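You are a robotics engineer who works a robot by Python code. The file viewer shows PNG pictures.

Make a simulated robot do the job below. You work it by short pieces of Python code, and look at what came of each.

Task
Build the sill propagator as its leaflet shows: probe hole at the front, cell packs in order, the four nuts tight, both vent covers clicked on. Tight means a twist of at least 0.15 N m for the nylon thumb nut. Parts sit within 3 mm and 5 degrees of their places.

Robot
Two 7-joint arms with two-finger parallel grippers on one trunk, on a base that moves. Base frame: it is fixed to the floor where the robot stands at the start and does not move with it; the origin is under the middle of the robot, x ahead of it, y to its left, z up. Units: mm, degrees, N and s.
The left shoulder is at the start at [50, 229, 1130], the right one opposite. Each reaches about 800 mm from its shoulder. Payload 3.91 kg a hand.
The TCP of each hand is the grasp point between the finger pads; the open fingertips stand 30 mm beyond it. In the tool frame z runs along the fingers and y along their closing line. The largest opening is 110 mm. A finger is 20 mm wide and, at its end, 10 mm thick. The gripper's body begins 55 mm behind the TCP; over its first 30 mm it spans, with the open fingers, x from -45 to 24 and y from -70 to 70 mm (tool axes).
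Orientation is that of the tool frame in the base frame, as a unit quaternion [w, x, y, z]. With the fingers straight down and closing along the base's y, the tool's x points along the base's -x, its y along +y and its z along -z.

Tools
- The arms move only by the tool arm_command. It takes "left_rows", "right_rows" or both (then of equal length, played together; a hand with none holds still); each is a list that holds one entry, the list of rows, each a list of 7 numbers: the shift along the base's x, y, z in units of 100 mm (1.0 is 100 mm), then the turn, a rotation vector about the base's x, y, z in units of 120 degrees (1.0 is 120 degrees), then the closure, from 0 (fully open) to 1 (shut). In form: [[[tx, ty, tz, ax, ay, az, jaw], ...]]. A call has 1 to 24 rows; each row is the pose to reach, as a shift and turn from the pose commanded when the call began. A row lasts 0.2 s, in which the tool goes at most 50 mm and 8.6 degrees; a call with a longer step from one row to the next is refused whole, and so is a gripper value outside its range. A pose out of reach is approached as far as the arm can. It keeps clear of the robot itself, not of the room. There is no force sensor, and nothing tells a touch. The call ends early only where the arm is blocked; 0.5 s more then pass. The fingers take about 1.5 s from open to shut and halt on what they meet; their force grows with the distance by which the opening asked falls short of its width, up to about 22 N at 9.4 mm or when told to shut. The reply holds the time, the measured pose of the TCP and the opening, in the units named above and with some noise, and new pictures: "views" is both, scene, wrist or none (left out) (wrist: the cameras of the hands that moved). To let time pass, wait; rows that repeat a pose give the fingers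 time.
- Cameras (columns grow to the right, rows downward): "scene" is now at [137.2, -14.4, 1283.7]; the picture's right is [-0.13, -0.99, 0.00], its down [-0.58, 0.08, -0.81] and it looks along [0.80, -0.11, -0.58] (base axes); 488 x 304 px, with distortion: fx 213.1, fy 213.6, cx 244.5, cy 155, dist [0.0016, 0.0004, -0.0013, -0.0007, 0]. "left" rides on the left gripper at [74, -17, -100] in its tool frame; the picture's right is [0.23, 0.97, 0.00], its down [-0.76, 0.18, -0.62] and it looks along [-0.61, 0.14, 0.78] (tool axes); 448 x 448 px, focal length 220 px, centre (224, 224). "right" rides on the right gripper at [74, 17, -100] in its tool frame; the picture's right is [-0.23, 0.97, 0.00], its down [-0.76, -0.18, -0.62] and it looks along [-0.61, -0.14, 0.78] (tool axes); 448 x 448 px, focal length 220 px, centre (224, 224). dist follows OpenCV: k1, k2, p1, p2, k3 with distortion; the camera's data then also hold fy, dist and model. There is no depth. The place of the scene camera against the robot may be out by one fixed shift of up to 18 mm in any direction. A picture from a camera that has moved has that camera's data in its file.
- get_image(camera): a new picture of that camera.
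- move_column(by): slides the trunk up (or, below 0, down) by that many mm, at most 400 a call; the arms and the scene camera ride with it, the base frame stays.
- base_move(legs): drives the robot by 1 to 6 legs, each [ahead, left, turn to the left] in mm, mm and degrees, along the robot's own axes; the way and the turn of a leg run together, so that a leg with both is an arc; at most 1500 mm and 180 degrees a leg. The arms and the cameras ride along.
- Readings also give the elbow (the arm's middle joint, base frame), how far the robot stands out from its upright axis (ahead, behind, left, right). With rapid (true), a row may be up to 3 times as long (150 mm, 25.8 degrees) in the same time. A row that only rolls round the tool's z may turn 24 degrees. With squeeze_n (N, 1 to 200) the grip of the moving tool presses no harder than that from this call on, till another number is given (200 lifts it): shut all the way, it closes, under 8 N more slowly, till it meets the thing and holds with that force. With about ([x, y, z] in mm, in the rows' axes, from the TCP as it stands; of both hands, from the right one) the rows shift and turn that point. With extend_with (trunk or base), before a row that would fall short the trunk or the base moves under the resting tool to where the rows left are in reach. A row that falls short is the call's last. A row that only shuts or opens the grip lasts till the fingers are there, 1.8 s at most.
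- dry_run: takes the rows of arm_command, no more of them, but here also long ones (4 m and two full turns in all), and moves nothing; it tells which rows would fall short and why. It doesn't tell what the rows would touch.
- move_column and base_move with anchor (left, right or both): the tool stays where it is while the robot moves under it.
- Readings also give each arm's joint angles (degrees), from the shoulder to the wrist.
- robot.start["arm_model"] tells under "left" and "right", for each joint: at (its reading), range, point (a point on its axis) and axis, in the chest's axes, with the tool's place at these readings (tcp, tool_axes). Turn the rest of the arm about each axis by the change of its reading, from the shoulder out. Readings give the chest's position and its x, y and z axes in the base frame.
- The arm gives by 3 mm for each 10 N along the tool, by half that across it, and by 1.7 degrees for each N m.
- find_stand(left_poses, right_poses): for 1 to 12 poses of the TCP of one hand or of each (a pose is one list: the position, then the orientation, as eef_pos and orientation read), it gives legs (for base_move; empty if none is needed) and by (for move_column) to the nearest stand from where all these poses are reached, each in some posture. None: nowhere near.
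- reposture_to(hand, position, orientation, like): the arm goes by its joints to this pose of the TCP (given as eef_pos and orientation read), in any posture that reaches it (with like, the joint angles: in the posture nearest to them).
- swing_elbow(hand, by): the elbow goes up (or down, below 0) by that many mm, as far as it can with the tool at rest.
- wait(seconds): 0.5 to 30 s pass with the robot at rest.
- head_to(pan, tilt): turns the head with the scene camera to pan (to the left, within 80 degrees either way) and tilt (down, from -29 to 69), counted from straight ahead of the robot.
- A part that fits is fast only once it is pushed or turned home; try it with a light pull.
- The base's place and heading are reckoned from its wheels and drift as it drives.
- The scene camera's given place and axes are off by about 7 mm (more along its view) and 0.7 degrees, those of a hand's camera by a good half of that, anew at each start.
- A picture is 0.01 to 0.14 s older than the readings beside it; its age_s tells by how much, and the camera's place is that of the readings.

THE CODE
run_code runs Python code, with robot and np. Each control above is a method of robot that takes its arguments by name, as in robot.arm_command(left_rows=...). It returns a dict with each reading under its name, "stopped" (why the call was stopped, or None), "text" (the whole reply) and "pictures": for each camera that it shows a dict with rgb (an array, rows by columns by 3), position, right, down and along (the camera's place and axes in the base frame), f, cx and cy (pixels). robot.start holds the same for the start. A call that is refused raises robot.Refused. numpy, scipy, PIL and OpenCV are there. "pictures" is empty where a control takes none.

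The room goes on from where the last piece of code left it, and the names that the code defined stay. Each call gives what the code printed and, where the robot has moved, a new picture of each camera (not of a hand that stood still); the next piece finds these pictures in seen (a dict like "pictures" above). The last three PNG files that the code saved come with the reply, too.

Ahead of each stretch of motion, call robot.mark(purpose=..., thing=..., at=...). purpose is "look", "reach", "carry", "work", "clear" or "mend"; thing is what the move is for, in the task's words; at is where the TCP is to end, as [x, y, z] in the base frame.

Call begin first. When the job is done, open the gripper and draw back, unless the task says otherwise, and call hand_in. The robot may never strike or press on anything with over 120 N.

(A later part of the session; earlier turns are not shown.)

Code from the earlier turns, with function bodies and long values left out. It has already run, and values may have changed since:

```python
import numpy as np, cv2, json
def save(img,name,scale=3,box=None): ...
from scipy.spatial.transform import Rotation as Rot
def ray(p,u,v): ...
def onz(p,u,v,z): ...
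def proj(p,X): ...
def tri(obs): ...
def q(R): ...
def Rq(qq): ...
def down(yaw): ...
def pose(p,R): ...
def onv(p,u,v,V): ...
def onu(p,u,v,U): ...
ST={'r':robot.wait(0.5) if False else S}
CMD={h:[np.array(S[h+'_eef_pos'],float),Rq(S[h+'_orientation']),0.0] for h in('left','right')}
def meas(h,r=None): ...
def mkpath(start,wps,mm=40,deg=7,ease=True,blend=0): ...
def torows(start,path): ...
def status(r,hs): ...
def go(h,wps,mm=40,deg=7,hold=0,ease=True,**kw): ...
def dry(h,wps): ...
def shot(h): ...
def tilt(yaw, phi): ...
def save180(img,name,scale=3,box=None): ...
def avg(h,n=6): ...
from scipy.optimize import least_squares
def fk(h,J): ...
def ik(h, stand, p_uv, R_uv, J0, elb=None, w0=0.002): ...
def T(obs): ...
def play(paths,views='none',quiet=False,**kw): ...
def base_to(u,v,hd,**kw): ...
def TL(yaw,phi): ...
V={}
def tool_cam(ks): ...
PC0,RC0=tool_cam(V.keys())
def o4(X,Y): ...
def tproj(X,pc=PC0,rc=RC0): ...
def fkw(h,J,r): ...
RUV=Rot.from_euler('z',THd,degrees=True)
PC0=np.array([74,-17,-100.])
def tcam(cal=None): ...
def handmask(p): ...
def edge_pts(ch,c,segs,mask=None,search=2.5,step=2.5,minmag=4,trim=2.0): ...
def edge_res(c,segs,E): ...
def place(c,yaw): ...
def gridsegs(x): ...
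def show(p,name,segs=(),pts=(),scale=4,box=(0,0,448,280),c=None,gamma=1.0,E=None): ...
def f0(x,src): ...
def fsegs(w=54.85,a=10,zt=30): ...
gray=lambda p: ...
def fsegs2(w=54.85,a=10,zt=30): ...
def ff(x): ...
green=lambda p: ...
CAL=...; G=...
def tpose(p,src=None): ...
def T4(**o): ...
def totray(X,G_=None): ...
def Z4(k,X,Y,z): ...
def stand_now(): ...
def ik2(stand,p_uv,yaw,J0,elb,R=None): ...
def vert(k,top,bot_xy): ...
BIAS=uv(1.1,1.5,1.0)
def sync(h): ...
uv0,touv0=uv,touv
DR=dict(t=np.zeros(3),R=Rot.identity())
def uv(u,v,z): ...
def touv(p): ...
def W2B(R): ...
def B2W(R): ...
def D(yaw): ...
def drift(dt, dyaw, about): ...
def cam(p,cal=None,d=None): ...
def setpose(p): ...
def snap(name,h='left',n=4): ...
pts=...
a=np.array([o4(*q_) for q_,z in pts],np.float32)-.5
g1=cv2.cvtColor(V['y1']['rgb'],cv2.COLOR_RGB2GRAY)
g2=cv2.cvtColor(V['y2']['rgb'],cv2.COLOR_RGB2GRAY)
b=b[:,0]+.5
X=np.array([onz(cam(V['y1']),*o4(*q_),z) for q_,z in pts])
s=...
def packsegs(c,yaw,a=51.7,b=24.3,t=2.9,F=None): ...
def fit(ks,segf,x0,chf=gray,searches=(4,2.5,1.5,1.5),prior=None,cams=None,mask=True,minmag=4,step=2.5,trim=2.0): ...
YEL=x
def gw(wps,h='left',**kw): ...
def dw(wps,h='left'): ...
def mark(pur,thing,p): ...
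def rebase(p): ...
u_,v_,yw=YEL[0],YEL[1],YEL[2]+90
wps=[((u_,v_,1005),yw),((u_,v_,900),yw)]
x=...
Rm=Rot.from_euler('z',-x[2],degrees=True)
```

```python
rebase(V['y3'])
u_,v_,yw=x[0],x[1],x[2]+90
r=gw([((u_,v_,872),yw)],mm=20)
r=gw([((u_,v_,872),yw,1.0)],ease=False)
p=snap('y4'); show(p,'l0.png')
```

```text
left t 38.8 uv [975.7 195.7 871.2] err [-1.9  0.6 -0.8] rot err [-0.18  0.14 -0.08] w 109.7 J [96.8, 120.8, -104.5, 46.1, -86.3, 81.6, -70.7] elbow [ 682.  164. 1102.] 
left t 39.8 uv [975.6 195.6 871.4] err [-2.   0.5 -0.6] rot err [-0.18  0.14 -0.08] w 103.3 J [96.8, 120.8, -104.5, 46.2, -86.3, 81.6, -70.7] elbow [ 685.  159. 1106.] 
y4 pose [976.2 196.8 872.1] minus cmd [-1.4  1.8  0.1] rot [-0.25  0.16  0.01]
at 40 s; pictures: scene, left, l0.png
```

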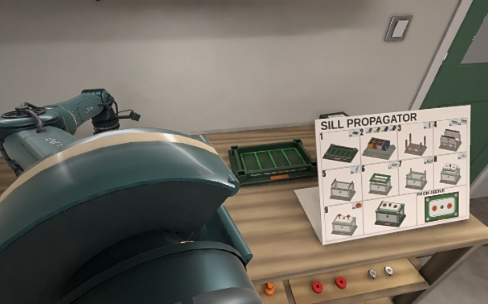

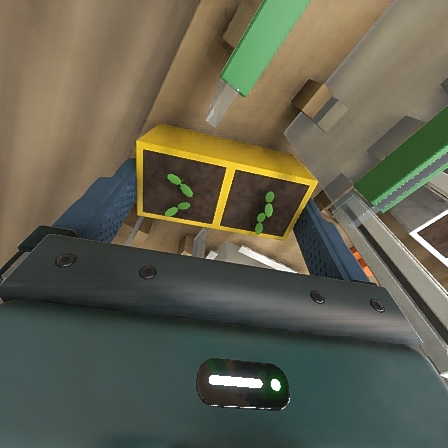

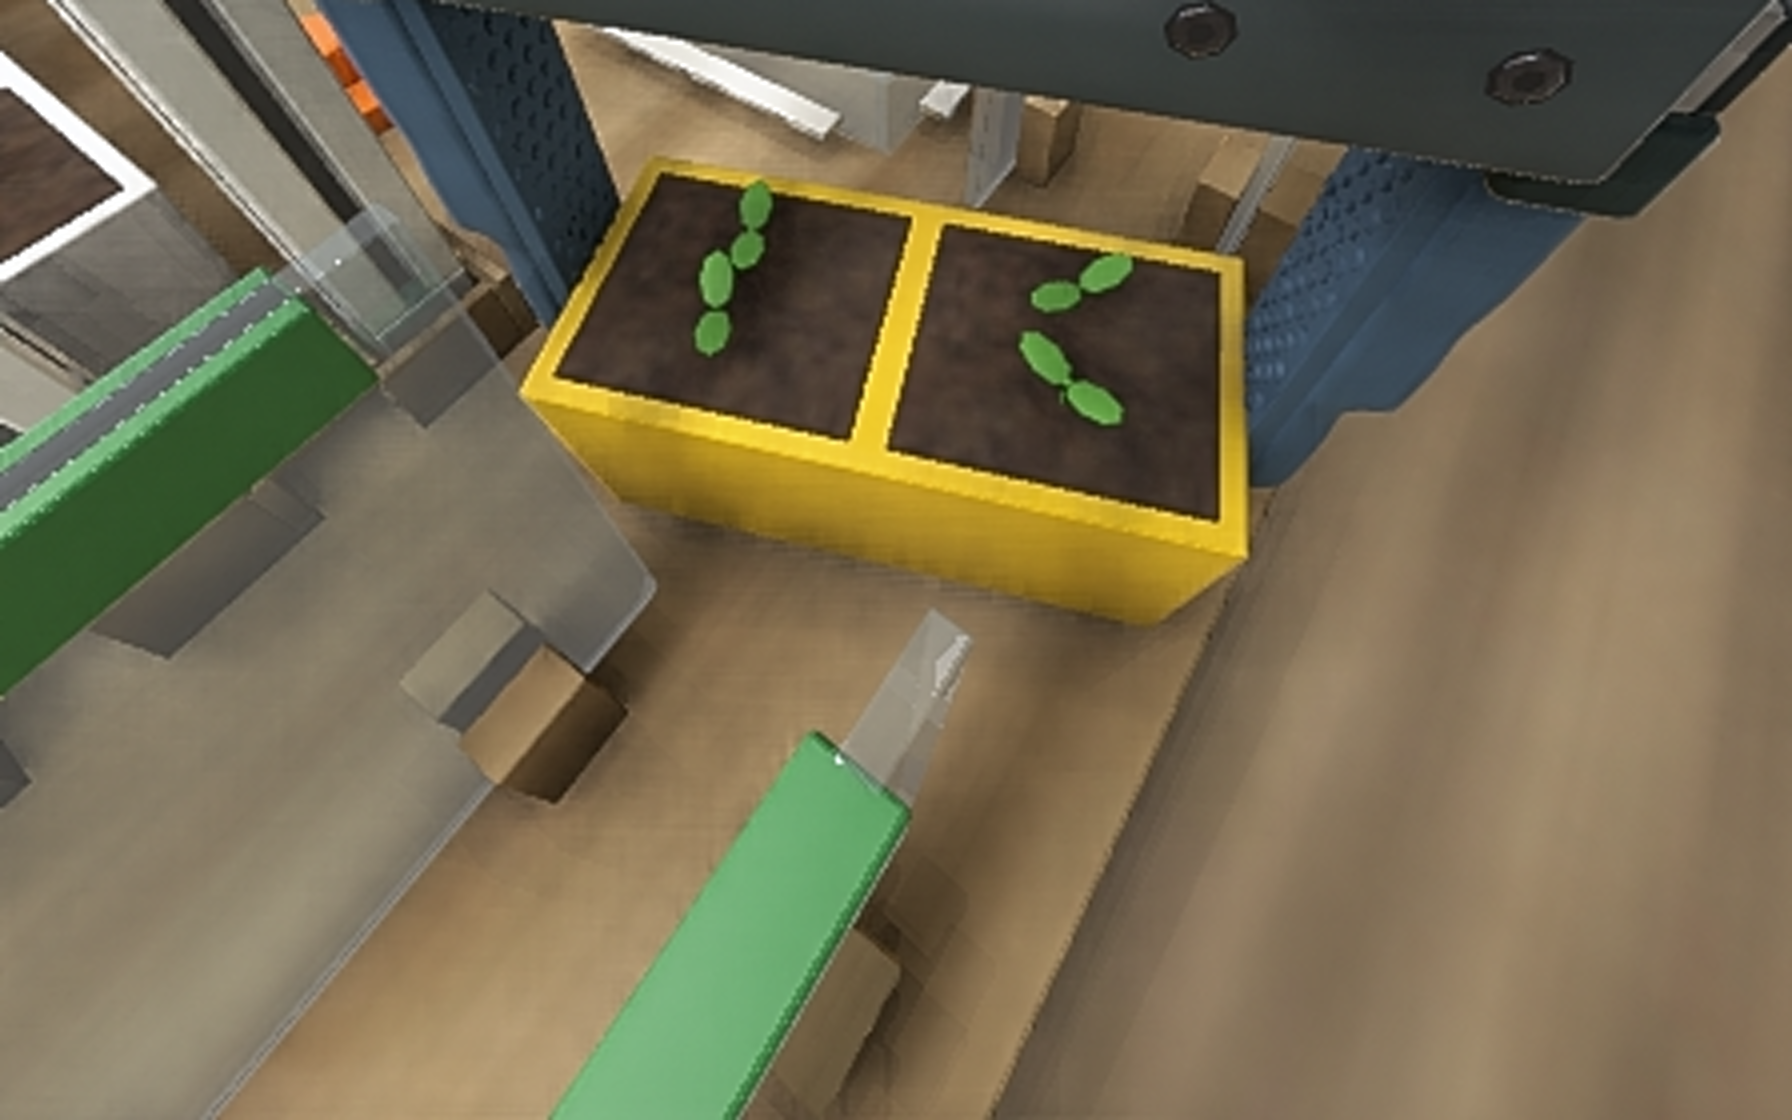

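```python
O=dict(glass=dict(y2=(876,711),y3=(692,607),y4=(657,587)),long=dict(y2=(1207,800),y3=(968,262),y4=(972,207)),white=dict(y3=(259,260),y4=(156,187)),
 s1a=dict(y2=(829,606),y3=(441,393),y4=(262,268)),s1b=dict(y2=(824,633),y3=(470,416),y4=(305,305)),s2a=dict(y2=(756,901),y3=(851,734),y4=(814,731)),s2b=dict(y2=(744,943),y3=(913,781),y4=(911,816)),
 blk=dict(y3=(667,716),y4=(628,712)),blk2=dict(y3=(608,794),y4=(553,803)),blk3=dict(y3=(484,689),y4=(401,684)),lid=dict(y3=(890,209),y4=(890,150)),lidw=dict(y2=(1218,654),y3=(836,195),y4=(824,138)))
def ba(O,free,sig=(2,2,2,.15,.15,.15)):
    names=list(O); X0=np.concatenate([T4(**O[n])[0] for n in names]); nf=len(free)
    def f(x):
        cs={k:cam(V[k],d=x[6*free.index(k):6*free.index(k)+6] if k in free else None) for n in names for k in O[n]}
        e=[proj(cs[k],x[6*nf+3*i:6*nf+3*i+3])[0]-o4(*xy) for i,n in enumerate(names) for k,xy in O[n].items()]
        return np.r_[np.concatenate(e),x[:6*nf]/np.tile(sig,nf)*.3]
    s=least_squares(f,np.r_[np.zeros(6*nf),X0],loss='soft_l1',f_scale=.4)
    print('rms',np.sqrt(np.mean(s.fun**2)).round(2))
    for i,k in enumerate(free): print(k,'d',s.x[6*i:6*i+6].round(2),'pose',(V[k]['P']+s.x[6*i:6*i+3]).round(1),'cmd',V[k]['cw'].round(1))
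    return dict(zip(names,s.x[6*nf:].reshape(-1,3).round(1))),{k:s.x[6*i:6*i+6] for i,k in enumerate(free)}
print(ba(O,['y3','y4'])[0])
def rigid(x):
    R=Rot.from_rotvec(np.radians(x[3:6])).as_matrix(); c=np.array(x[:3])
    return lambda *p: c+R@np.array(p,float)
def packT(x,a=52.1,b=24.55,t=3.5):   # pack in the tool frame, long side along tool y
    F=rigid(x); return packsegs(None,None,a,b,t,F=lambda p,q_,z:F(q_,p,-z))
m0=np.zeros((448,448),bool)
xh,E=fit(['y4'],packT,[0,0,17.5,0,0,0],cams={'y4':tcam()},mask=m0,prior=[3,3,3,3,3,3])
c=tcam(); zs=806.5
for zb in(872.1-806,872.1-808,872.1-810): print(zb,[onz(c,*o4(*xy),zb).round(1) for xy in[(621,500),(1152,627)]])
print('bottom',T4(y3=(664,533),y4=(621,500)),T4(y3=(1129,641),y4=(1152,627)))
```

```text
rms 0.36
y3 d [-0.22 -0.03  0.52  0.03 -0.03 -0.08] pose [978.2 193.  900.1] cmd [977.3 194.5 900. ]
y4 d [ 0.    0.08 -0.46  0.02 -0.02  0.08] pose [976.2 196.9 871.7] cmd [977.6 195.1 872. ]
{'glass': array([955.2, 148.5, 806.9]), 'long': array([956.7, 252.6, 812.2]), 'white': array([846.5, 143.3, 850.3]), 's1a': array([955.1, 139.3, 916.8]), 's1b': array([959.5, 139.4, 915.6]), 's2a': array([1009.1,  139.4,  913.9]), 's2b': array([1015.8,  139.3,  913.4]), 'blk': array([959.8, 130.9, 788.6]), 'blk2': array([963.5, 114.9, 801.6]), 'blk3': array([941.1, 115.1, 826.5]), 'lid': array([928.5, 258.6, 808.9]), 'lidw': array([908.9, 257.9, 802.3])}
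fit [ 1.97  0.73 16.68  0.71 -0.11  0.35] n 355 med 0.217
66.10000000000002 [array([22.9, 50.7, 66.1]), array([ 23.2, -50.3,  66.1])]
64.10000000000002 [array([23.5, 50. , 64.1]), array([ 23.8, -49.8,  64.1])]
62.10000000000002 [array([24.1, 49.2, 62.1]), array([ 24.4, -49.4,  62.1])]
bottom (array([952.5, 152.3, 837.3]), [0.1, 0.1]) (array([1036.2,  213.5,  749.2]), [0.4, 0.4])
at 40 s; pictures: none, as the robot has not moved
```

```python
rebase(V['y4'])
def TRAY(a,b,z=0): return place([G[0],G[1],0],G[3])(a,b,z)
def tcp_for(target,yaw,off):
    # TCP place such that the tool-frame point 'off' is at target
    return np.array(target)-down(yaw).apply(off)
P=V['y4']['P']; yw0=x[2]+90
tg=tcp_for(TRAY(0,1.5*52.4,850),G[3]+90,[1.97,0,64.5])
mark('carry','yellow cell pack',tg-[0,0,33])
r=gw([((P[0],P[1],985),yw0),((975,150,1010),108),((968,-70,1010),95),((tg[0],tg[1],960),G[3]+90),(tg,G[3]+90)],mm=35)
r=robot.wait(seconds=0.6); ST['r']=r; status(r,['left'])
p=snap('y5'); show(p,'l0.png',gridsegs(G))
```

```text
left t 44.1 uv [ 928.1 -239.9  912.1] err [ 0.9 -3.9 -2.4] rot err [0.26 0.23 0.13] w 103.3 J [67.6, 88.2, -71.5, 77.2, -89.5, 86.3, -28.4] elbow [ 764.   13. 1124.] 
left t 44.7 uv [ 927.9 -239.6  912.5] err [ 0.7 -3.5 -2. ] rot err [0.1  0.24 0.13] w 103.3 J [67.6, 88.3, -71.5, 77.3, -89.5, 86.3, -28.4] elbow [ 764.   13. 1124.] 
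y5 pose [ 929.8 -237.1  914.3] minus cmd [ 2.6 -1.  -0.2] rot [0.13 0.39 0.17]
at 45 s; pictures: scene, left, l0.png
```

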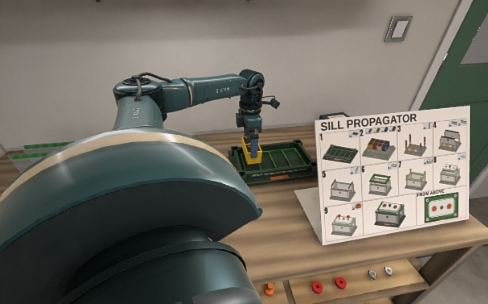

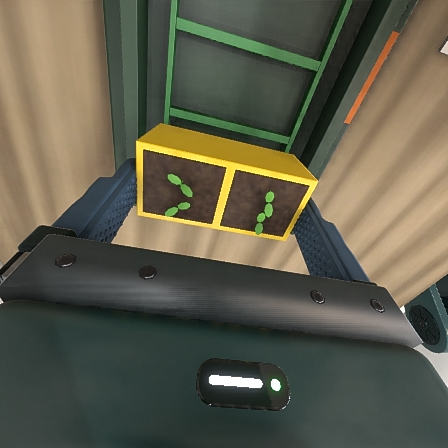

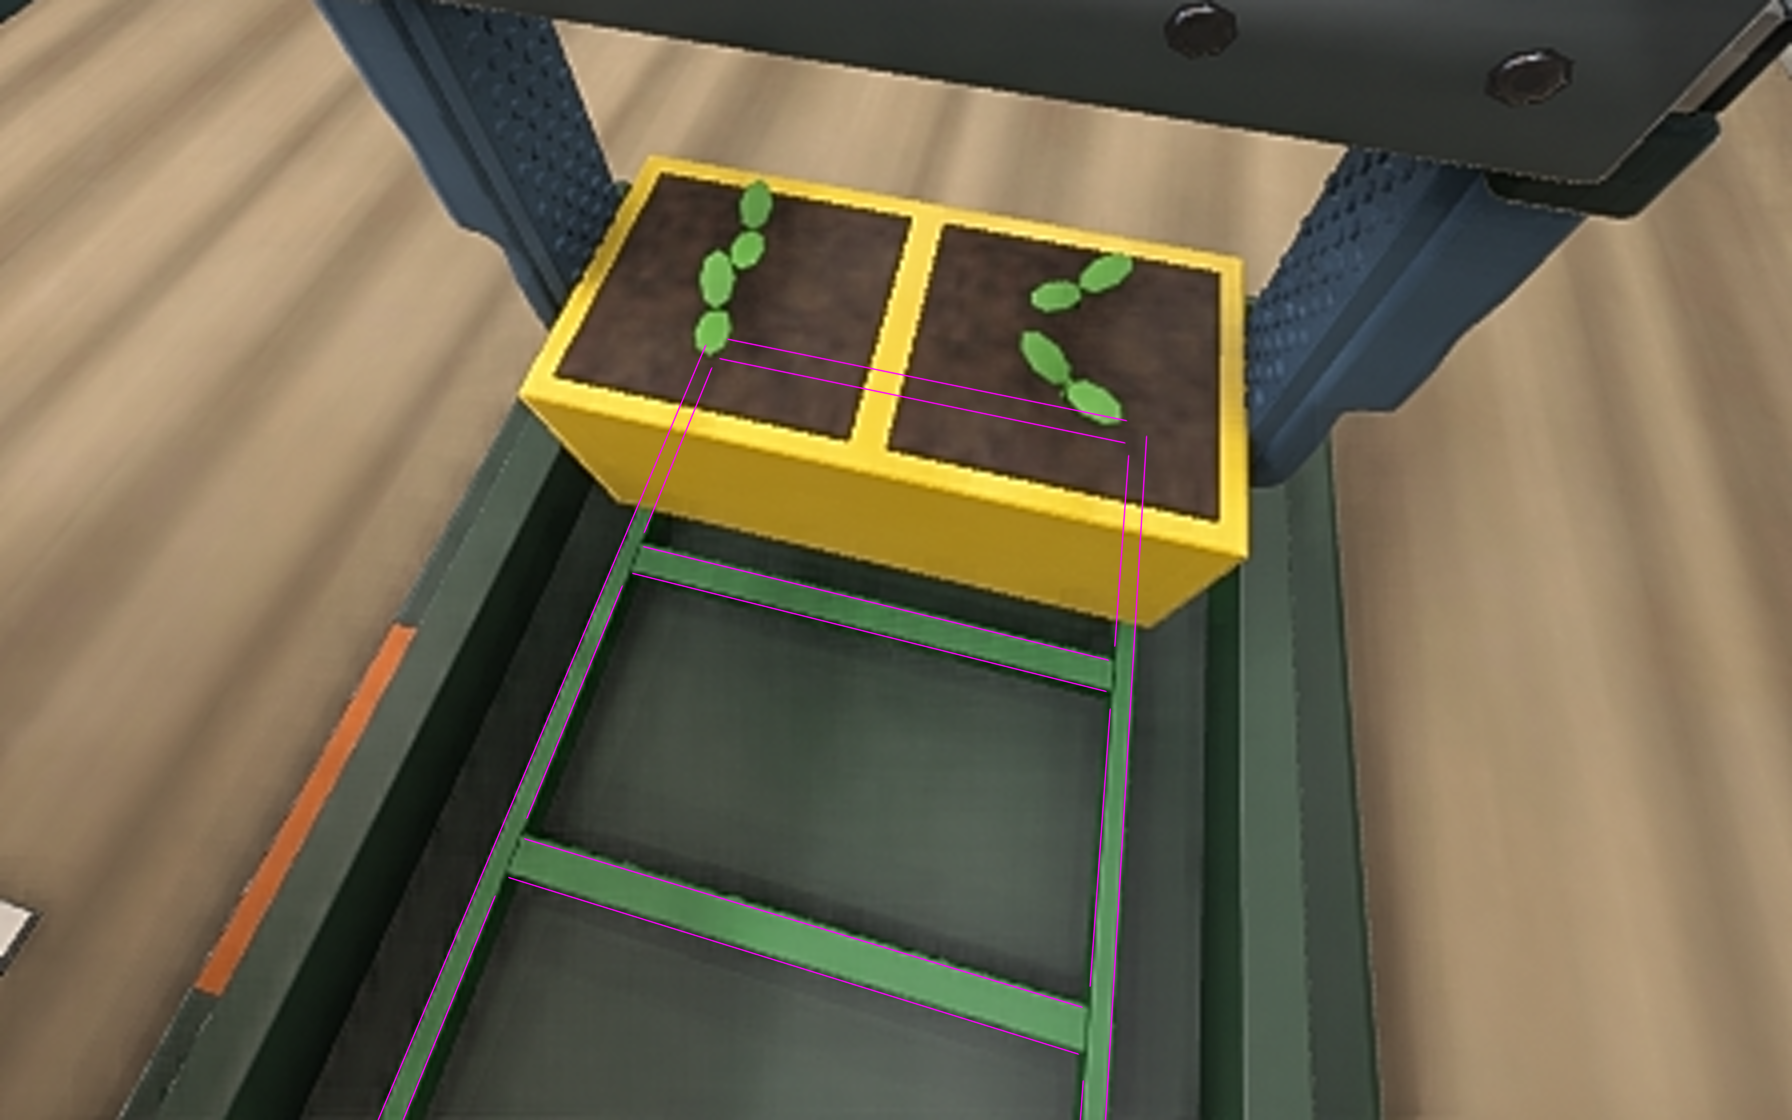

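```python
def hull_mask(X,c=None,grow=3):
    m=np.zeros((448,448),np.uint8); cv2.fillConvexPoly(m,cv2.convexHull(np.round(proj(c or tcam(),X)).astype(np.int32)),1)
    return cv2.dilate(m,np.ones((2*grow+1,2*grow+1),np.uint8))>0
def box(c,h): return np.array([[c[0]+i*h[0],c[1]+j*h[1],c[2]+k*h[2]] for i in(1,-1) for j in(1,-1) for k in(1,-1)])
def reg(k,segs,chf=green,mask=None,sig=(2,2,1,.1,.1,.2),searches=(3,2,1.5),apply=True,minmag=4,quiet=False):
    p=V[k]; m=handmask(p) if mask is None else (mask|handmask(p)); d=np.zeros(6)
    for sr in searches:
        E=edge_pts(chf(p),cam(p,d=d),segs,m,search=sr,minmag=minmag)
        s=least_squares(lambda d:np.r_[edge_res(cam(p,d=d),segs,E)*.5,d/np.array(sig)*.15],d,loss='cauchy',f_scale=.15); d=s.x
    if not quiet: print('reg',k,d.round(2),'n',len(E),'med',np.median(np.abs(s.fun[:-6]*2)).round(2),'-> pose',(p['P']+d[:3]).round(1),'minus cmd',(p['P']+d[:3]-p['cw']).round(1))
    if apply: p['P']=p['P']+d[:3]; p['Rw']=Rot.from_rotvec(np.radians(d[3:]))*p['Rw']
    p['E']=E
    return d
def yawof(R): 
    y=R.apply([0,1,0]); return np.degrees(np.arctan2(-y[0],y[1]))
def held(k,off): return V[k]['P']+V[k]['Rw'].apply(off)
pm=hull_mask(box([2,0,40],[25,52.5,25]))
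reg('y5',gridsegs(G),mask=pm); print(totray(held('y5',[1.97,0.3,64.5])),yawof(V['y5']['Rw']))
tg=tcp_for(TRAY(0,1.5*52.4,829.5),G[3]+90,[1.97,0,64.5])
r=gw([(tg,G[3]+90)],mm=10)
p=snap('y6'); reg('y6',gridsegs(G),mask=pm); print(totray(held('y6',[1.97,0.3,64.5])),yawof(V['y6']['Rw']))
show(p,'l0.png',gridsegs(G),scale=7,box=(110,70,340,230),gamma=.7)
```

```text
reg y5 [-0.41 -0.47 -0.01 -0.02 -0.07  0.08] n 391 med 0.08 -> pose [ 929.4 -237.5  914.3] minus cmd [ 2.2 -1.5 -0.2]
[  1.5  77.2 849.8] 90.99705628354727
left t 45.7 uv [ 926.3 -239.1  891.4] err [-0.9 -3.  -2.6] rot err [0.1  0.24 0.13] w 103.3 J [65.4, 88.1, -72.9, 77.3, -88.8, 82.7, -28.3] elbow [ 764.   13. 1120.] 
y6 pose [ 927.7 -237.3  893.2] minus cmd [ 0.5 -1.3 -0.8] rot [0.08 0.29 0.24]
reg y6 [ 0.15  0.23  0.6  -0.02  0.   -0.01] n 369 med 0.1 -> pose [ 927.9 -237.1  893.8] minus cmd [ 0.7 -1.  -0.2]
[  0.   77.6 829.3] 90.97366103178584
at 46 s; pictures: scene, left, l0.png
```

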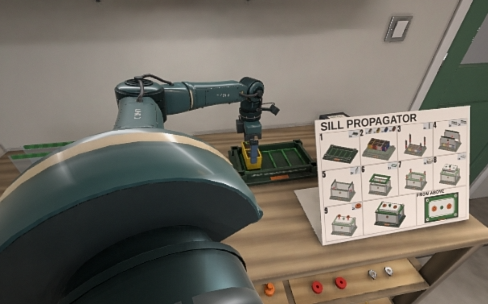

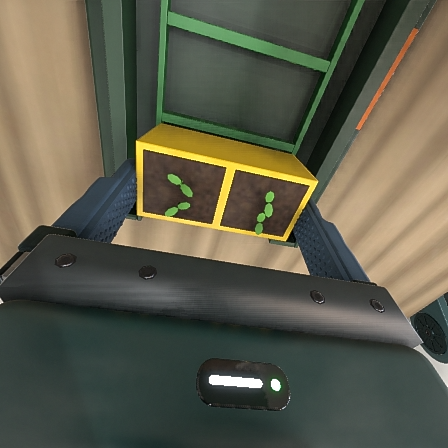

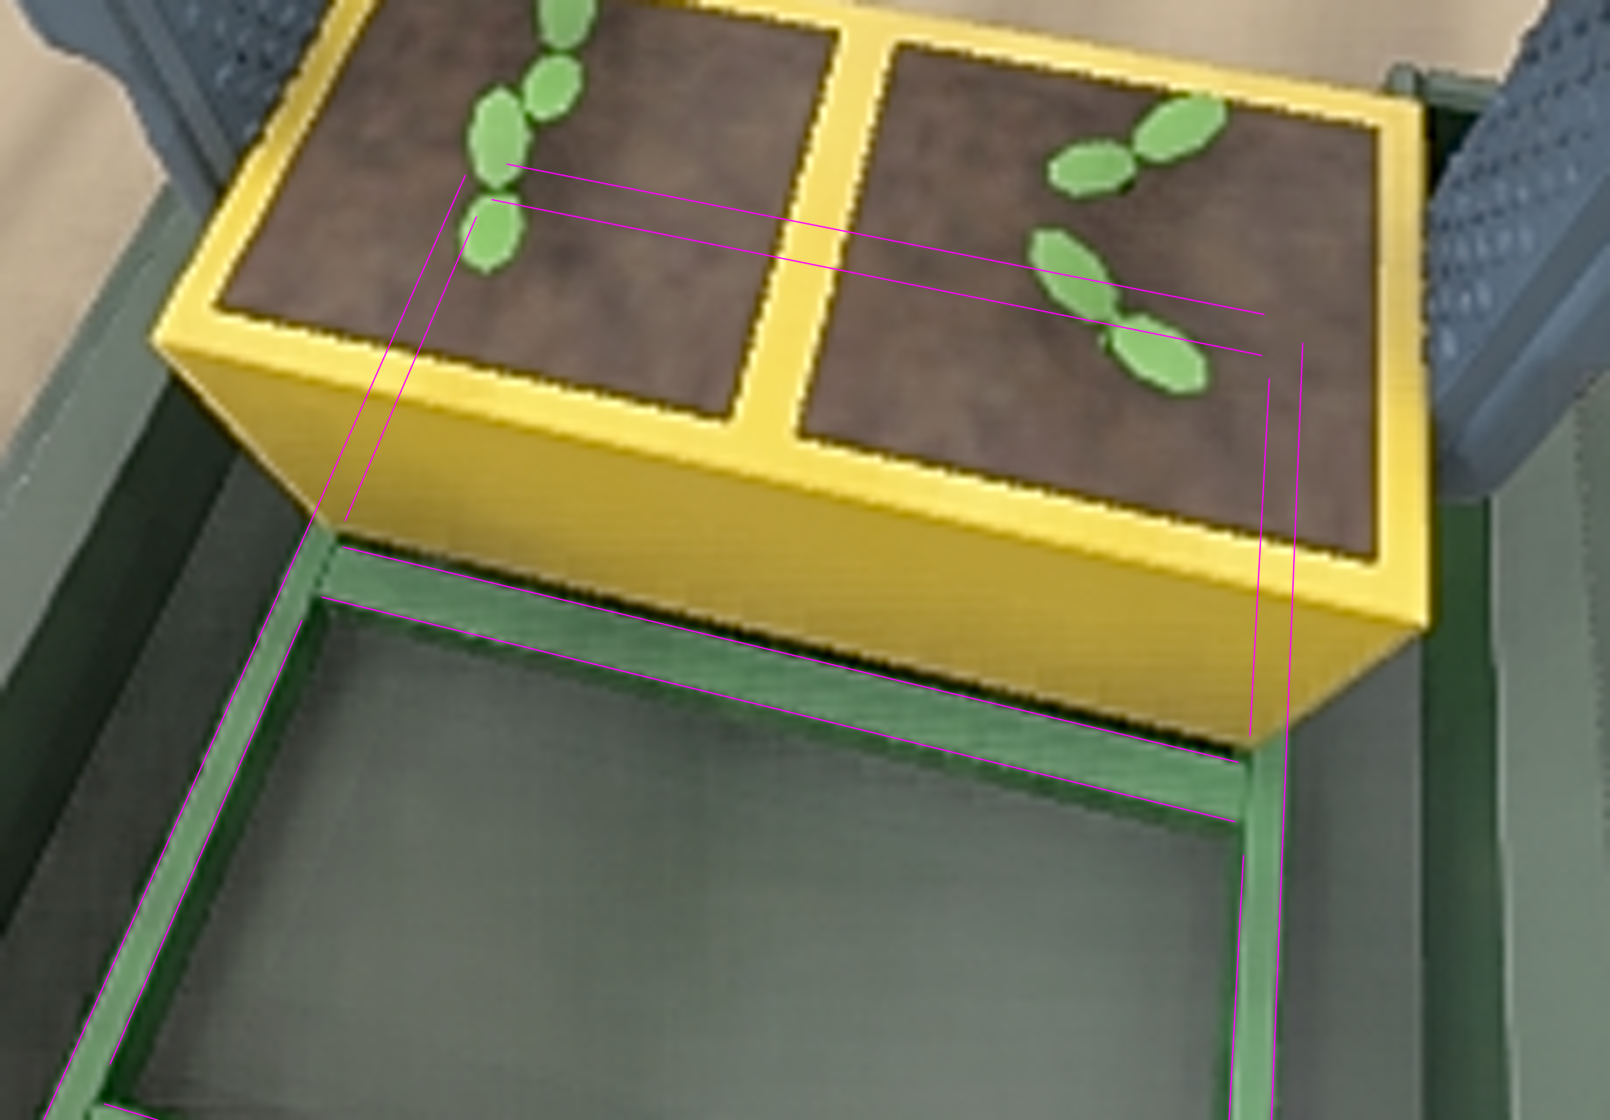

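```python
def cw(): return touv(CMD['left'][0])
def cyaw(): return yawof(B2W(CMD['left'][1]))
c0=cw()+[0,0.8,0]
r=gw([(c0+[0,0,-1.5],G[3]+90-.15),([c0[0],c0[1],879.5],G[3]+90-.15)],mm=4)
p=snap('y7'); reg('y7',gridsegs(G),mask=pm); print(totray(held('y7',[1.97,0.3,64.5])),yawof(V['y7']['Rw']))
xh,E=fit(['y7'],packT,[2,0.7,16.7,0,0,0],cams={'y7':tcam()},mask=m0,prior=[3,3,3,3,3,3])
show(p,'l0.png',scale=7,box=(110,70,340,230),gamma=.7)
```

```text
left t 47.2 uv [ 927.  -237.9  877.3] err [-0.2 -2.6 -2.2] rot err [0.18 0.31 0.12] w 103.3 J [63.9, 87.7, -73.8, 76.7, -88.4, 80.4, -28.7] elbow [ 765.   11. 1118.] 
y7 pose [ 928.3 -236.3  879.3] minus cmd [ 1.1 -1.1 -0.2] rot [0.12 0.36 0.24]
reg y7 [-2.64  0.33  0.84 -0.08 -2.12  0.14] n 338 med 0.11 -> pose [ 925.6 -236.   880.1] minus cmd [-1.6 -0.7  0.6]
[1.000e-01 7.870e+01 8.156e+02] 90.9755972415443
fit [ 1.84  0.6  16.72  0.35 -0.17  0.21] n 363 med 0.132
at 47 s; pictures: scene, left, l0.png
```

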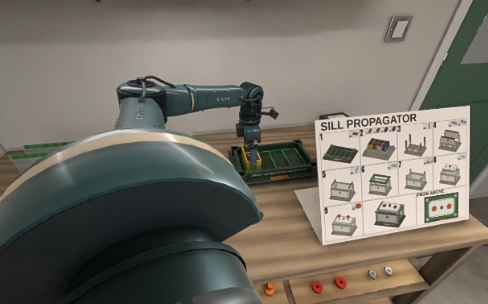

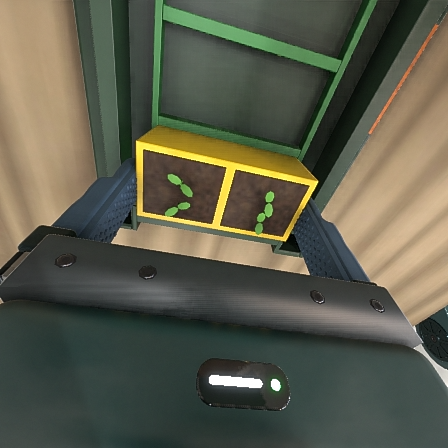

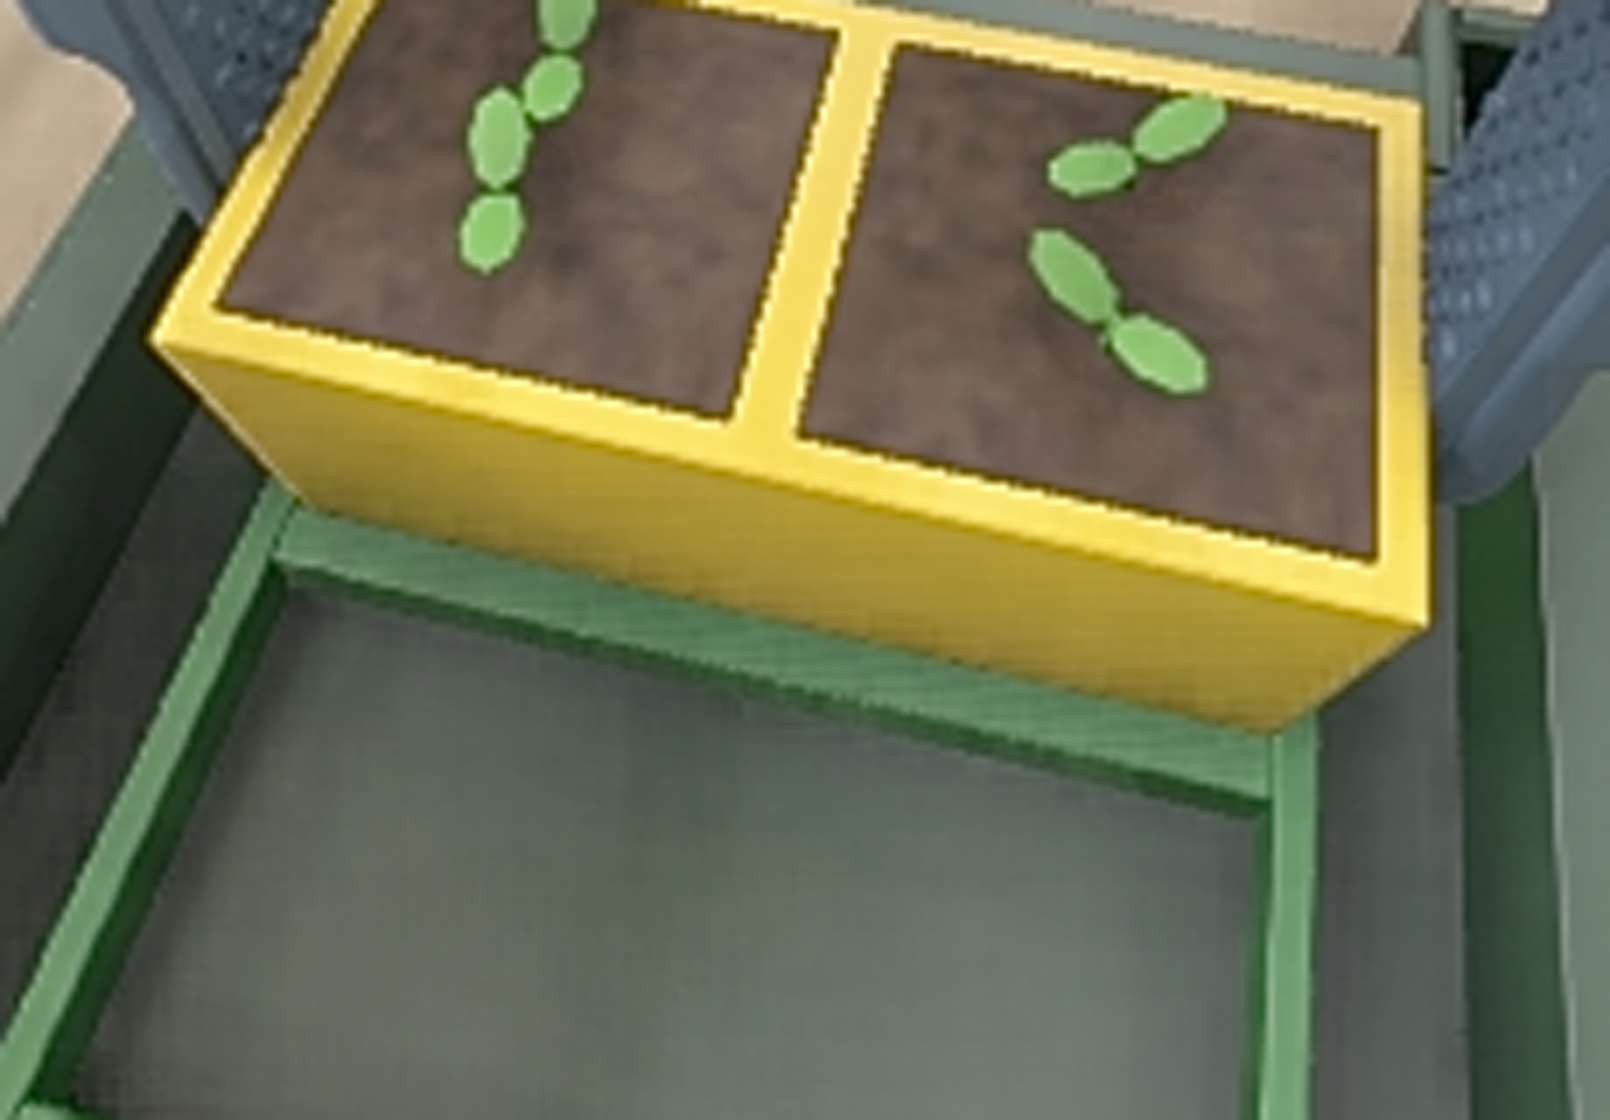

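```python
def rob(e,s=.3): return np.sign(e)*s*np.sqrt(np.log1p((e/s)**2))
def reg(k,segs,chf=green,mask=None,sig=(2,2,1,.1,.1,.2),searches=(3,2,1.5),apply=True,minmag=4,quiet=False):
    p=V[k]; m=handmask(p) if mask is None else (mask|handmask(p)); d=np.zeros(6)
    for sr in searches:
        E=edge_pts(chf(p),cam(p,d=d),segs,m,search=sr,minmag=minmag)
        s=least_squares(lambda d:np.r_[rob(edge_res(cam(p,d=d),segs,E),max(.3,sr/4))*.3,d/np.array(sig)*.15],d); d=s.x
    if not quiet: print('reg',k,d.round(2),'n',len(E),'med',np.median(np.abs(s.fun[:-6]/.3)).round(2),'-> pose',(p['P']+d[:3]).round(1),'minus cmd',(p['P']+d[:3]-p['cw']).round(1))
    if apply: p['P']=p['P']+d[:3]; p['Rw']=Rot.from_rotvec(np.radians(d[3:]))*p['Rw']
    p['E']=E
    return d
def fit(ks,segf,x0,chf=gray,searches=(4,2.5,1.5,1.5),prior=None,cams=None,mask=True,minmag=4,step=2.5,trim=2.0):
    x=np.array(x0,float); x0=x.copy(); cams=cams or {k:cam(V[k]) for k in ks}
    for sr in searches:
        E={k:edge_pts(chf(V[k]),cams[k],segf(x),handmask(V[k]) if mask is True else mask,search=sr,minmag=minmag,step=step,trim=trim) for k in ks}
        def f(x):
            sg=segf(x); e=[rob(edge_res(cams[k],sg,E[k]),max(.3,sr/4)) for k in ks]
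            if prior is not None: e.append((x-x0)/np.array(prior)*0.5)
            return np.concatenate(e)
        s=least_squares(f,x); x=s.x
    n=sum(len(e) for e in E.values()); print('fit',x.round(2),'n',n,'med',np.median(np.abs(s.fun[:n])).round(3))
    return x,E
np.set_printoptions(suppress=True,linewidth=200)
setpose(V['y7']); reg('y7',gridsegs(G),mask=pm)
c0=cw()
r=gw([(c0+[0,0,-1.5],cyaw())],mm=4)
mark('clear','yellow cell pack',(c0[0],c0[1],940))
r=gw([(cw(),cyaw(),0.0)],ease=False)
p=snap('y8'); reg('y8',gridsegs(G),mask=pm)
x,E=fit(['y8'],lambda x:packsegs([x[0],x[1],x[2]],x[3],52.1,24.55,3.5),[927.2,-238,862,0.7]); print(totray(x[:3]))
st=stand_now(); print(st)
def jsim(Ja,Jb,st):
    Rb=Rot.from_euler('z',st[2],degrees=True).as_matrix(); c=np.array([st[0],st[1],st[3]])
    for f in np.linspace(0,1,7):
        p,R,pts=fk('left',np.array(Ja)*(1-f)+np.array(Jb)*f); print('   tcp',(Rb@p+c).round(),'tilt',np.degrees(np.arccos(-R[2,2])).round(),'wrist',(Rb@pts[5]+c).round(),'elbow',(Rb@pts[3]+c).round())
Jo,e,pts=ik2(st,(1000,-260,940),90,r['left_joint angles'],1120); print(Jo.round(),e,pts[3].round())
Jd,e,pts=ik2(st,(1000,-260,940),120,[75,52,0,48,0,105,-60],900); print(Jd.round(),e,pts[3].round())
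Ji,e,pts=ik2(st,(1000,-260,940),180,[95,35,90,48,90,90,-30],1150); print(Ji.round(),e,pts[3].round())
jsim(Jo,Ji,st); print(); jsim(Jo,Jd,st); print(); jsim(Jd,Ji,st)
```

```text
reg y7 [ 0.03  0.25  0.45 -0.01 -0.03  0.06] n 338 med 0.11 -> pose [ 928.3 -236.1  879.7] minus cmd [ 1.1 -0.8  0.2]
left t 47.6 uv [ 926.9 -237.8  876.9] err [-0.3 -2.5 -1.1] rot err [0.02 0.32 0.37] w 103.3 J [63.8, 87.7, -73.9, 76.7, -88.4, 80.2, -28.7] elbow [ 765.   11. 1118.] 
left t 48.2 uv [ 928.  -236.8  875.5] err [ 0.8 -1.6 -2.5] rot err [0.02 0.32 0.28] w 110.0 J [63.7, 87.7, -73.9, 76.8, -88.3, 79.9, -28.7] elbow [ 765.   11. 1118.] 
y8 pose [ 928.2 -235.9  876.6] minus cmd [ 1.  -0.7 -1.4] rot [-0.06  0.3   0.39]
reg y8 [ 0.02 -0.08  1.61 -0.01 -0.03 -0.1 ] n 340 med 0.11 -> pose [ 928.2 -236.   878.2] minus cmd [ 1.  -0.7  0.2]
fit [ 927.72 -237.84  862.7     0.71] n 313 med 0.118
[  0.5  78.8 862.7]
(np.float64(228.7130401875137), np.float64(-82.14429749705391), np.float64(-71.7), np.float64(1127.7))
[ 84.  74. -79.  47. -94.  92. -45.] 3.969207744509042e-05 [ 772.  -64. 1120.]
[  53.   51.   15.   47. -164.  113.  -33.] 0.09890762362758604 [ 745. -136. 1028.]
[95. 28. 98. 47. 79. 85. -3.] 1.81471611956694e-05 [ 700. -256. 1150.]
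code39:35: RuntimeWarning: invalid value encountered in arccos
  p,R,pts=fk('left',np.array(Ja)*(1-f)+np.array(Jb)*f); print('   tcp',(Rb@p+c).round(),'tilt',np.degrees(np.arccos(-R[2,2])).round(),'wrist',(Rb@pts[5]+c).round(),'elbow',(Rb@pts[3]+c).round())
   tcp [1000. -260.  940.] tilt nan wrist [1000. -260. 1130.] elbow [ 772.  -64. 1120.]
   tcp [ 899. -425. 1138.] tilt 56.0 wrist [ 975. -288. 1246.] elbow [ 769. -102. 1130.]
   tcp [ 822. -375. 1382.] tilt 107.0 wrist [ 962. -260. 1326.] elbow [ 763. -134. 1140.]
   tcp [ 842. -167. 1483.] tilt 135.0 wrist [ 970. -210. 1349.] elbow [ 753. -164. 1146.]
   tcp [ 946.    0. 1361.] tilt 105.0 wrist [ 993. -177. 1311.] elbow [ 741. -193. 1149.]
   tcp [1029.  -38. 1118.] tilt 54.0 wrist [1012. -191. 1229.] elbow [ 724. -223. 1150.]
   tcp [1000. -260.  940.] tilt nan wrist [1000. -260. 1130.] elbow [ 700. -256. 1150.]

   tcp [1000. -260.  940.] tilt nan wrist [1000. -260. 1130.] elbow [ 772.  -64. 1120.]
   tcp [1002. -287.  963.] tilt 4.0 wrist [ 989. -286. 1153.] elbow [ 771.  -83. 1112.]
   tcp [1003. -304.  980.] tilt 7.0 wrist [ 982. -300. 1169.] elbow [ 769.  -99. 1101.]
   tcp [1004. -310.  988.] tilt 8.0 wrist [ 979. -304. 1176.] elbow [ 765. -113. 1087.]
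   tcp [1005. -304.  984.] tilt 7.0 wrist [ 982. -298. 1173.] elbow [ 760. -124. 1070.]
   tcp [1005. -287.  969.] tilt 5.0 wrist [ 990. -283. 1158.] elbow [ 753. -132. 1050.]
   tcp [1000. -260.  940.] tilt nan wrist [1000. -260. 1130.] elbow [ 745. -136. 1028.]

   tcp [1000. -260.  940.] tilt nan wrist [1000. -260. 1130.] elbow [ 745. -136. 1028.]
   tcp [ 948. -385. 1059.] tilt 57.0 wrist [1007. -236. 1161.] elbow [ 742. -159. 1041.]
   tcp [ 913. -356. 1249.] tilt 113.0 wrist [1013. -213. 1174.] elbow [ 738. -182. 1057.]
   tcp [ 921. -184. 1334.] tilt 149.0 wrist [1017. -200. 1171.] elbow [ 732. -203. 1076.]
   tcp [ 962.  -35. 1230.] tilt 112.0 wrist [1018. -202. 1157.] elbow [ 724. -222. 1098.]
   tcp [ 999.  -63. 1038.] tilt 57.0 wrist [1013. -222. 1141.] elbow [ 713. -240. 1123.]
   tcp [1000. -260.  940.] tilt nan wrist [1000. -260. 1130.] elbow [ 700. -256. 1150.]
at 48 s; pictures: scene, left
```

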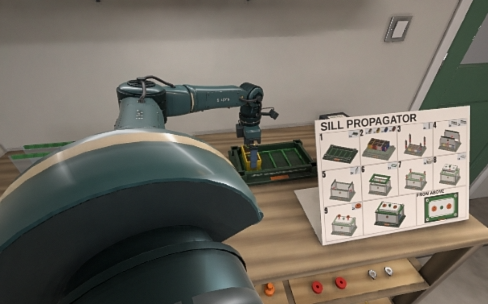

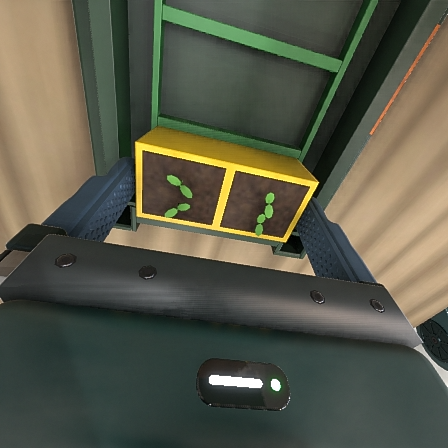

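```python
def dstand(stand,wps,show_=True):
    s0=stand_now(); Ra=Rot.from_euler('z',s0[2]-stand[2],degrees=True)
    path=[]
    for p,yw in wps:
        R=down(yw) if np.isscalar(yw) else yw
        pw=Ra.apply(np.array(p,float)-[stand[0],stand[1],stand[3]])+[s0[0],s0[1],s0[3]]
        path.append([uv(*pw),W2B(Ra*R),0])
    try: t=robot.dry_run(left_rows=[torows(CMD['left'],path)])['text']
    except Exception as e: t='REFUSED '+str(e)
    if show_: print(t[:230])
    return t
def cyc(pick,slot,yw,zc=940):
    return [((*pick,zc),yw),((*pick,868),yw),((*pick,zc),yw),((800,-120,zc),yw),((*slot,zc),yw),((*slot,880),yw),((*slot,zc),yw),((800,-120,zc),yw)]
for cz in(1128,1170,1200,1230):
  for hd,bv in((-71.7,-82),(-60,-130),(-50,-160)):
    print('cz',cz,'hd',hd)
    dstand((230,bv,hd,cz),[((928,-236,940),90),((800,-120,940),90)]+cyc((798,117),(928.6,-343),90)+cyc((685,117),(928,-290),90)+cyc((685,31),(929,-395),90)[:6])
```

```text
cz 1128 hd -71.7
left hand would fall short: row 24 (row 24: joint 1 at its end (1 is at the shoulder); short by 22.0 mm and 0.0 degrees; another posture of the arm reaches the last pose; with extend_with the robot looks for a place from which the
cz 1128 hd -60
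left hand would fall short: row 11, 12, 13, 14, 19, 21 (row 11: joint 2 at its end (1 is at the shoulder); short by 70.0 mm and 0.0 degrees; another posture of the arm reaches the last pose; with extend_with the robot looks for a 
cz 1128 hd -50
every row is in reach
cz 1170 hd -71.7
left hand would fall short: row 19, 21, 24 (row 19: joint 2 at its end (1 is at the shoulder); short by 32.0 mm and 0.0 degrees; another posture of the arm reaches the last pose; with extend_with the robot looks for a place from w
cz 1170 hd -60
left hand would fall short: row 23, 24 (row 23: joint 1, 2 at its end (1 is at the shoulder); short by 22.0 mm and 0.0 degrees; another posture of the arm reaches the last pose; with extend_with the robot looks for a place from wh
cz 1170 hd -50
every row is in reach
cz 1200 hd -71.7
every row is in reach
cz 1200 hd -60
every row is in reach
cz 1200 hd -50
left hand would fall short: row 24 (row 24: the arm is stretched; short by 20.0 mm and 0.0 degrees; the last pose is in reach with the trunk moved by -50.0 mm; with extend_with the robot looks for a place from which the rows are i
cz 1230 hd -71.7
every row is in reach
cz 1230 hd -60
every row is in reach
cz 1230 hd -50
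left hand would fall short: row 24 (row 24: joint 4 at its end (1 is at the shoulder); short by 50.0 mm and 0.0 degrees; the last pose is in reach with the trunk moved by -50.0 mm; with extend_with the robot looks for a place from
at 48 s; pictures: scene
```

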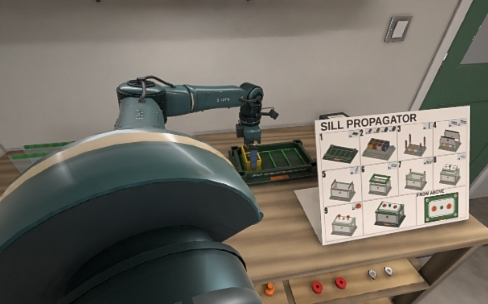

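```python
def column(by,**kw):
    r=robot.move_column(by=float(by),**kw); ST['r']=r
    if 'anchor' not in kw: CMD['left'][0]=CMD['left'][0]+[0,0,by]
    sync('right'); status(r,['left']); return r
mark('clear','yellow cell pack',cw()+[0,0,80])
r=column(80)
print(stand_now())
wps=[((800,-120,950),45),((790,60,950),0),((798,117,930),0),((798,117,866),0),((798,117,940),0),((790,-120,940),0),((928.6,-343,930),0),((928.6,-343,876),0)]
dw(wps)
J,e,pts=ik2(stand_now(),(798,117,866),0,[90,140,-100,100,-87,70,-140],1230); print(J.round(),e,pts[3].round())
```

```text
left t 49.7 uv [ 926.6 -237.5  955.7] err [-0.6 -2.3 -2.3] rot err [0.02 0.32 0.28] w 110.0 J [67.5, 87.7, -78.1, 76.7, -88.1, 79.6, -28.7] elbow [ 763.    9. 1202.] 
(np.float64(228.57135677252012), np.float64(-82.56847412290186), np.float64(-71.7), np.float64(1207.8))
every row is in reach
[  82.  143. -120.  104.  -92.   55. -148.] 9.899367758335864e-06 [ 580.  228. 1230.]
at 50 s; pictures: scene, right, left
```

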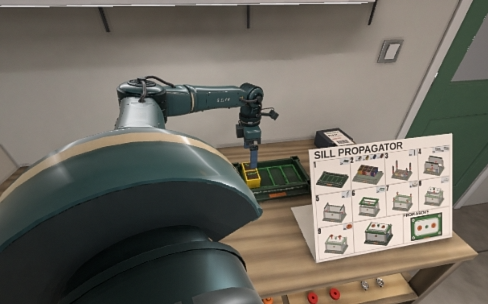

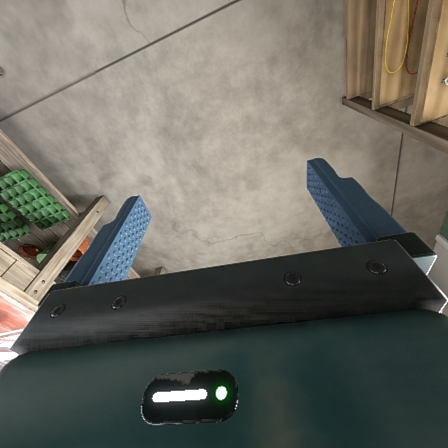

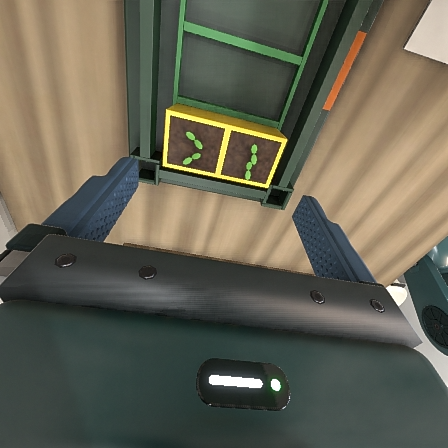

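```python
mark('reach','white cell pack',(798.4,117.4,866))
r=gw([((810,-120,955),45,0.1),((792,50,945),5,0.3),((798.4,117.4,925),0,0.36),((798.4,117.4,898),0,0.36)])
p=snap('w1')
x,E=fit(['w1'],lambda x:packsegs([x[0],x[1],x[2]],x[3],52.3,24.8,3.9),[798.4,117.4,854,0],prior=[5,5,.5,3])
show(p,'l0.png',packsegs(x[:3],x[3],52.3,24.8,3.9))
```

```text
left t 53.8 uv [799.3 115.8 896.6] err [ 0.9 -1.6 -1.4] rot err [ 0.33 -0.14 -0.17] w 71.1 J [65.7, 139.6, -115.7, 106.4, -80.7, 45.8, -149.6] elbow [ 601.  208. 1294.] 
w1 pose [800.3 116.9 897.7] minus cmd [ 1.9 -0.5 -0.3] rot [ 0.29 -0.02 -0.04]
fit [799.33 117.58 853.55  -0.29] n 235 med 0.146
at 54 s; pictures: scene, left, l0.png
```

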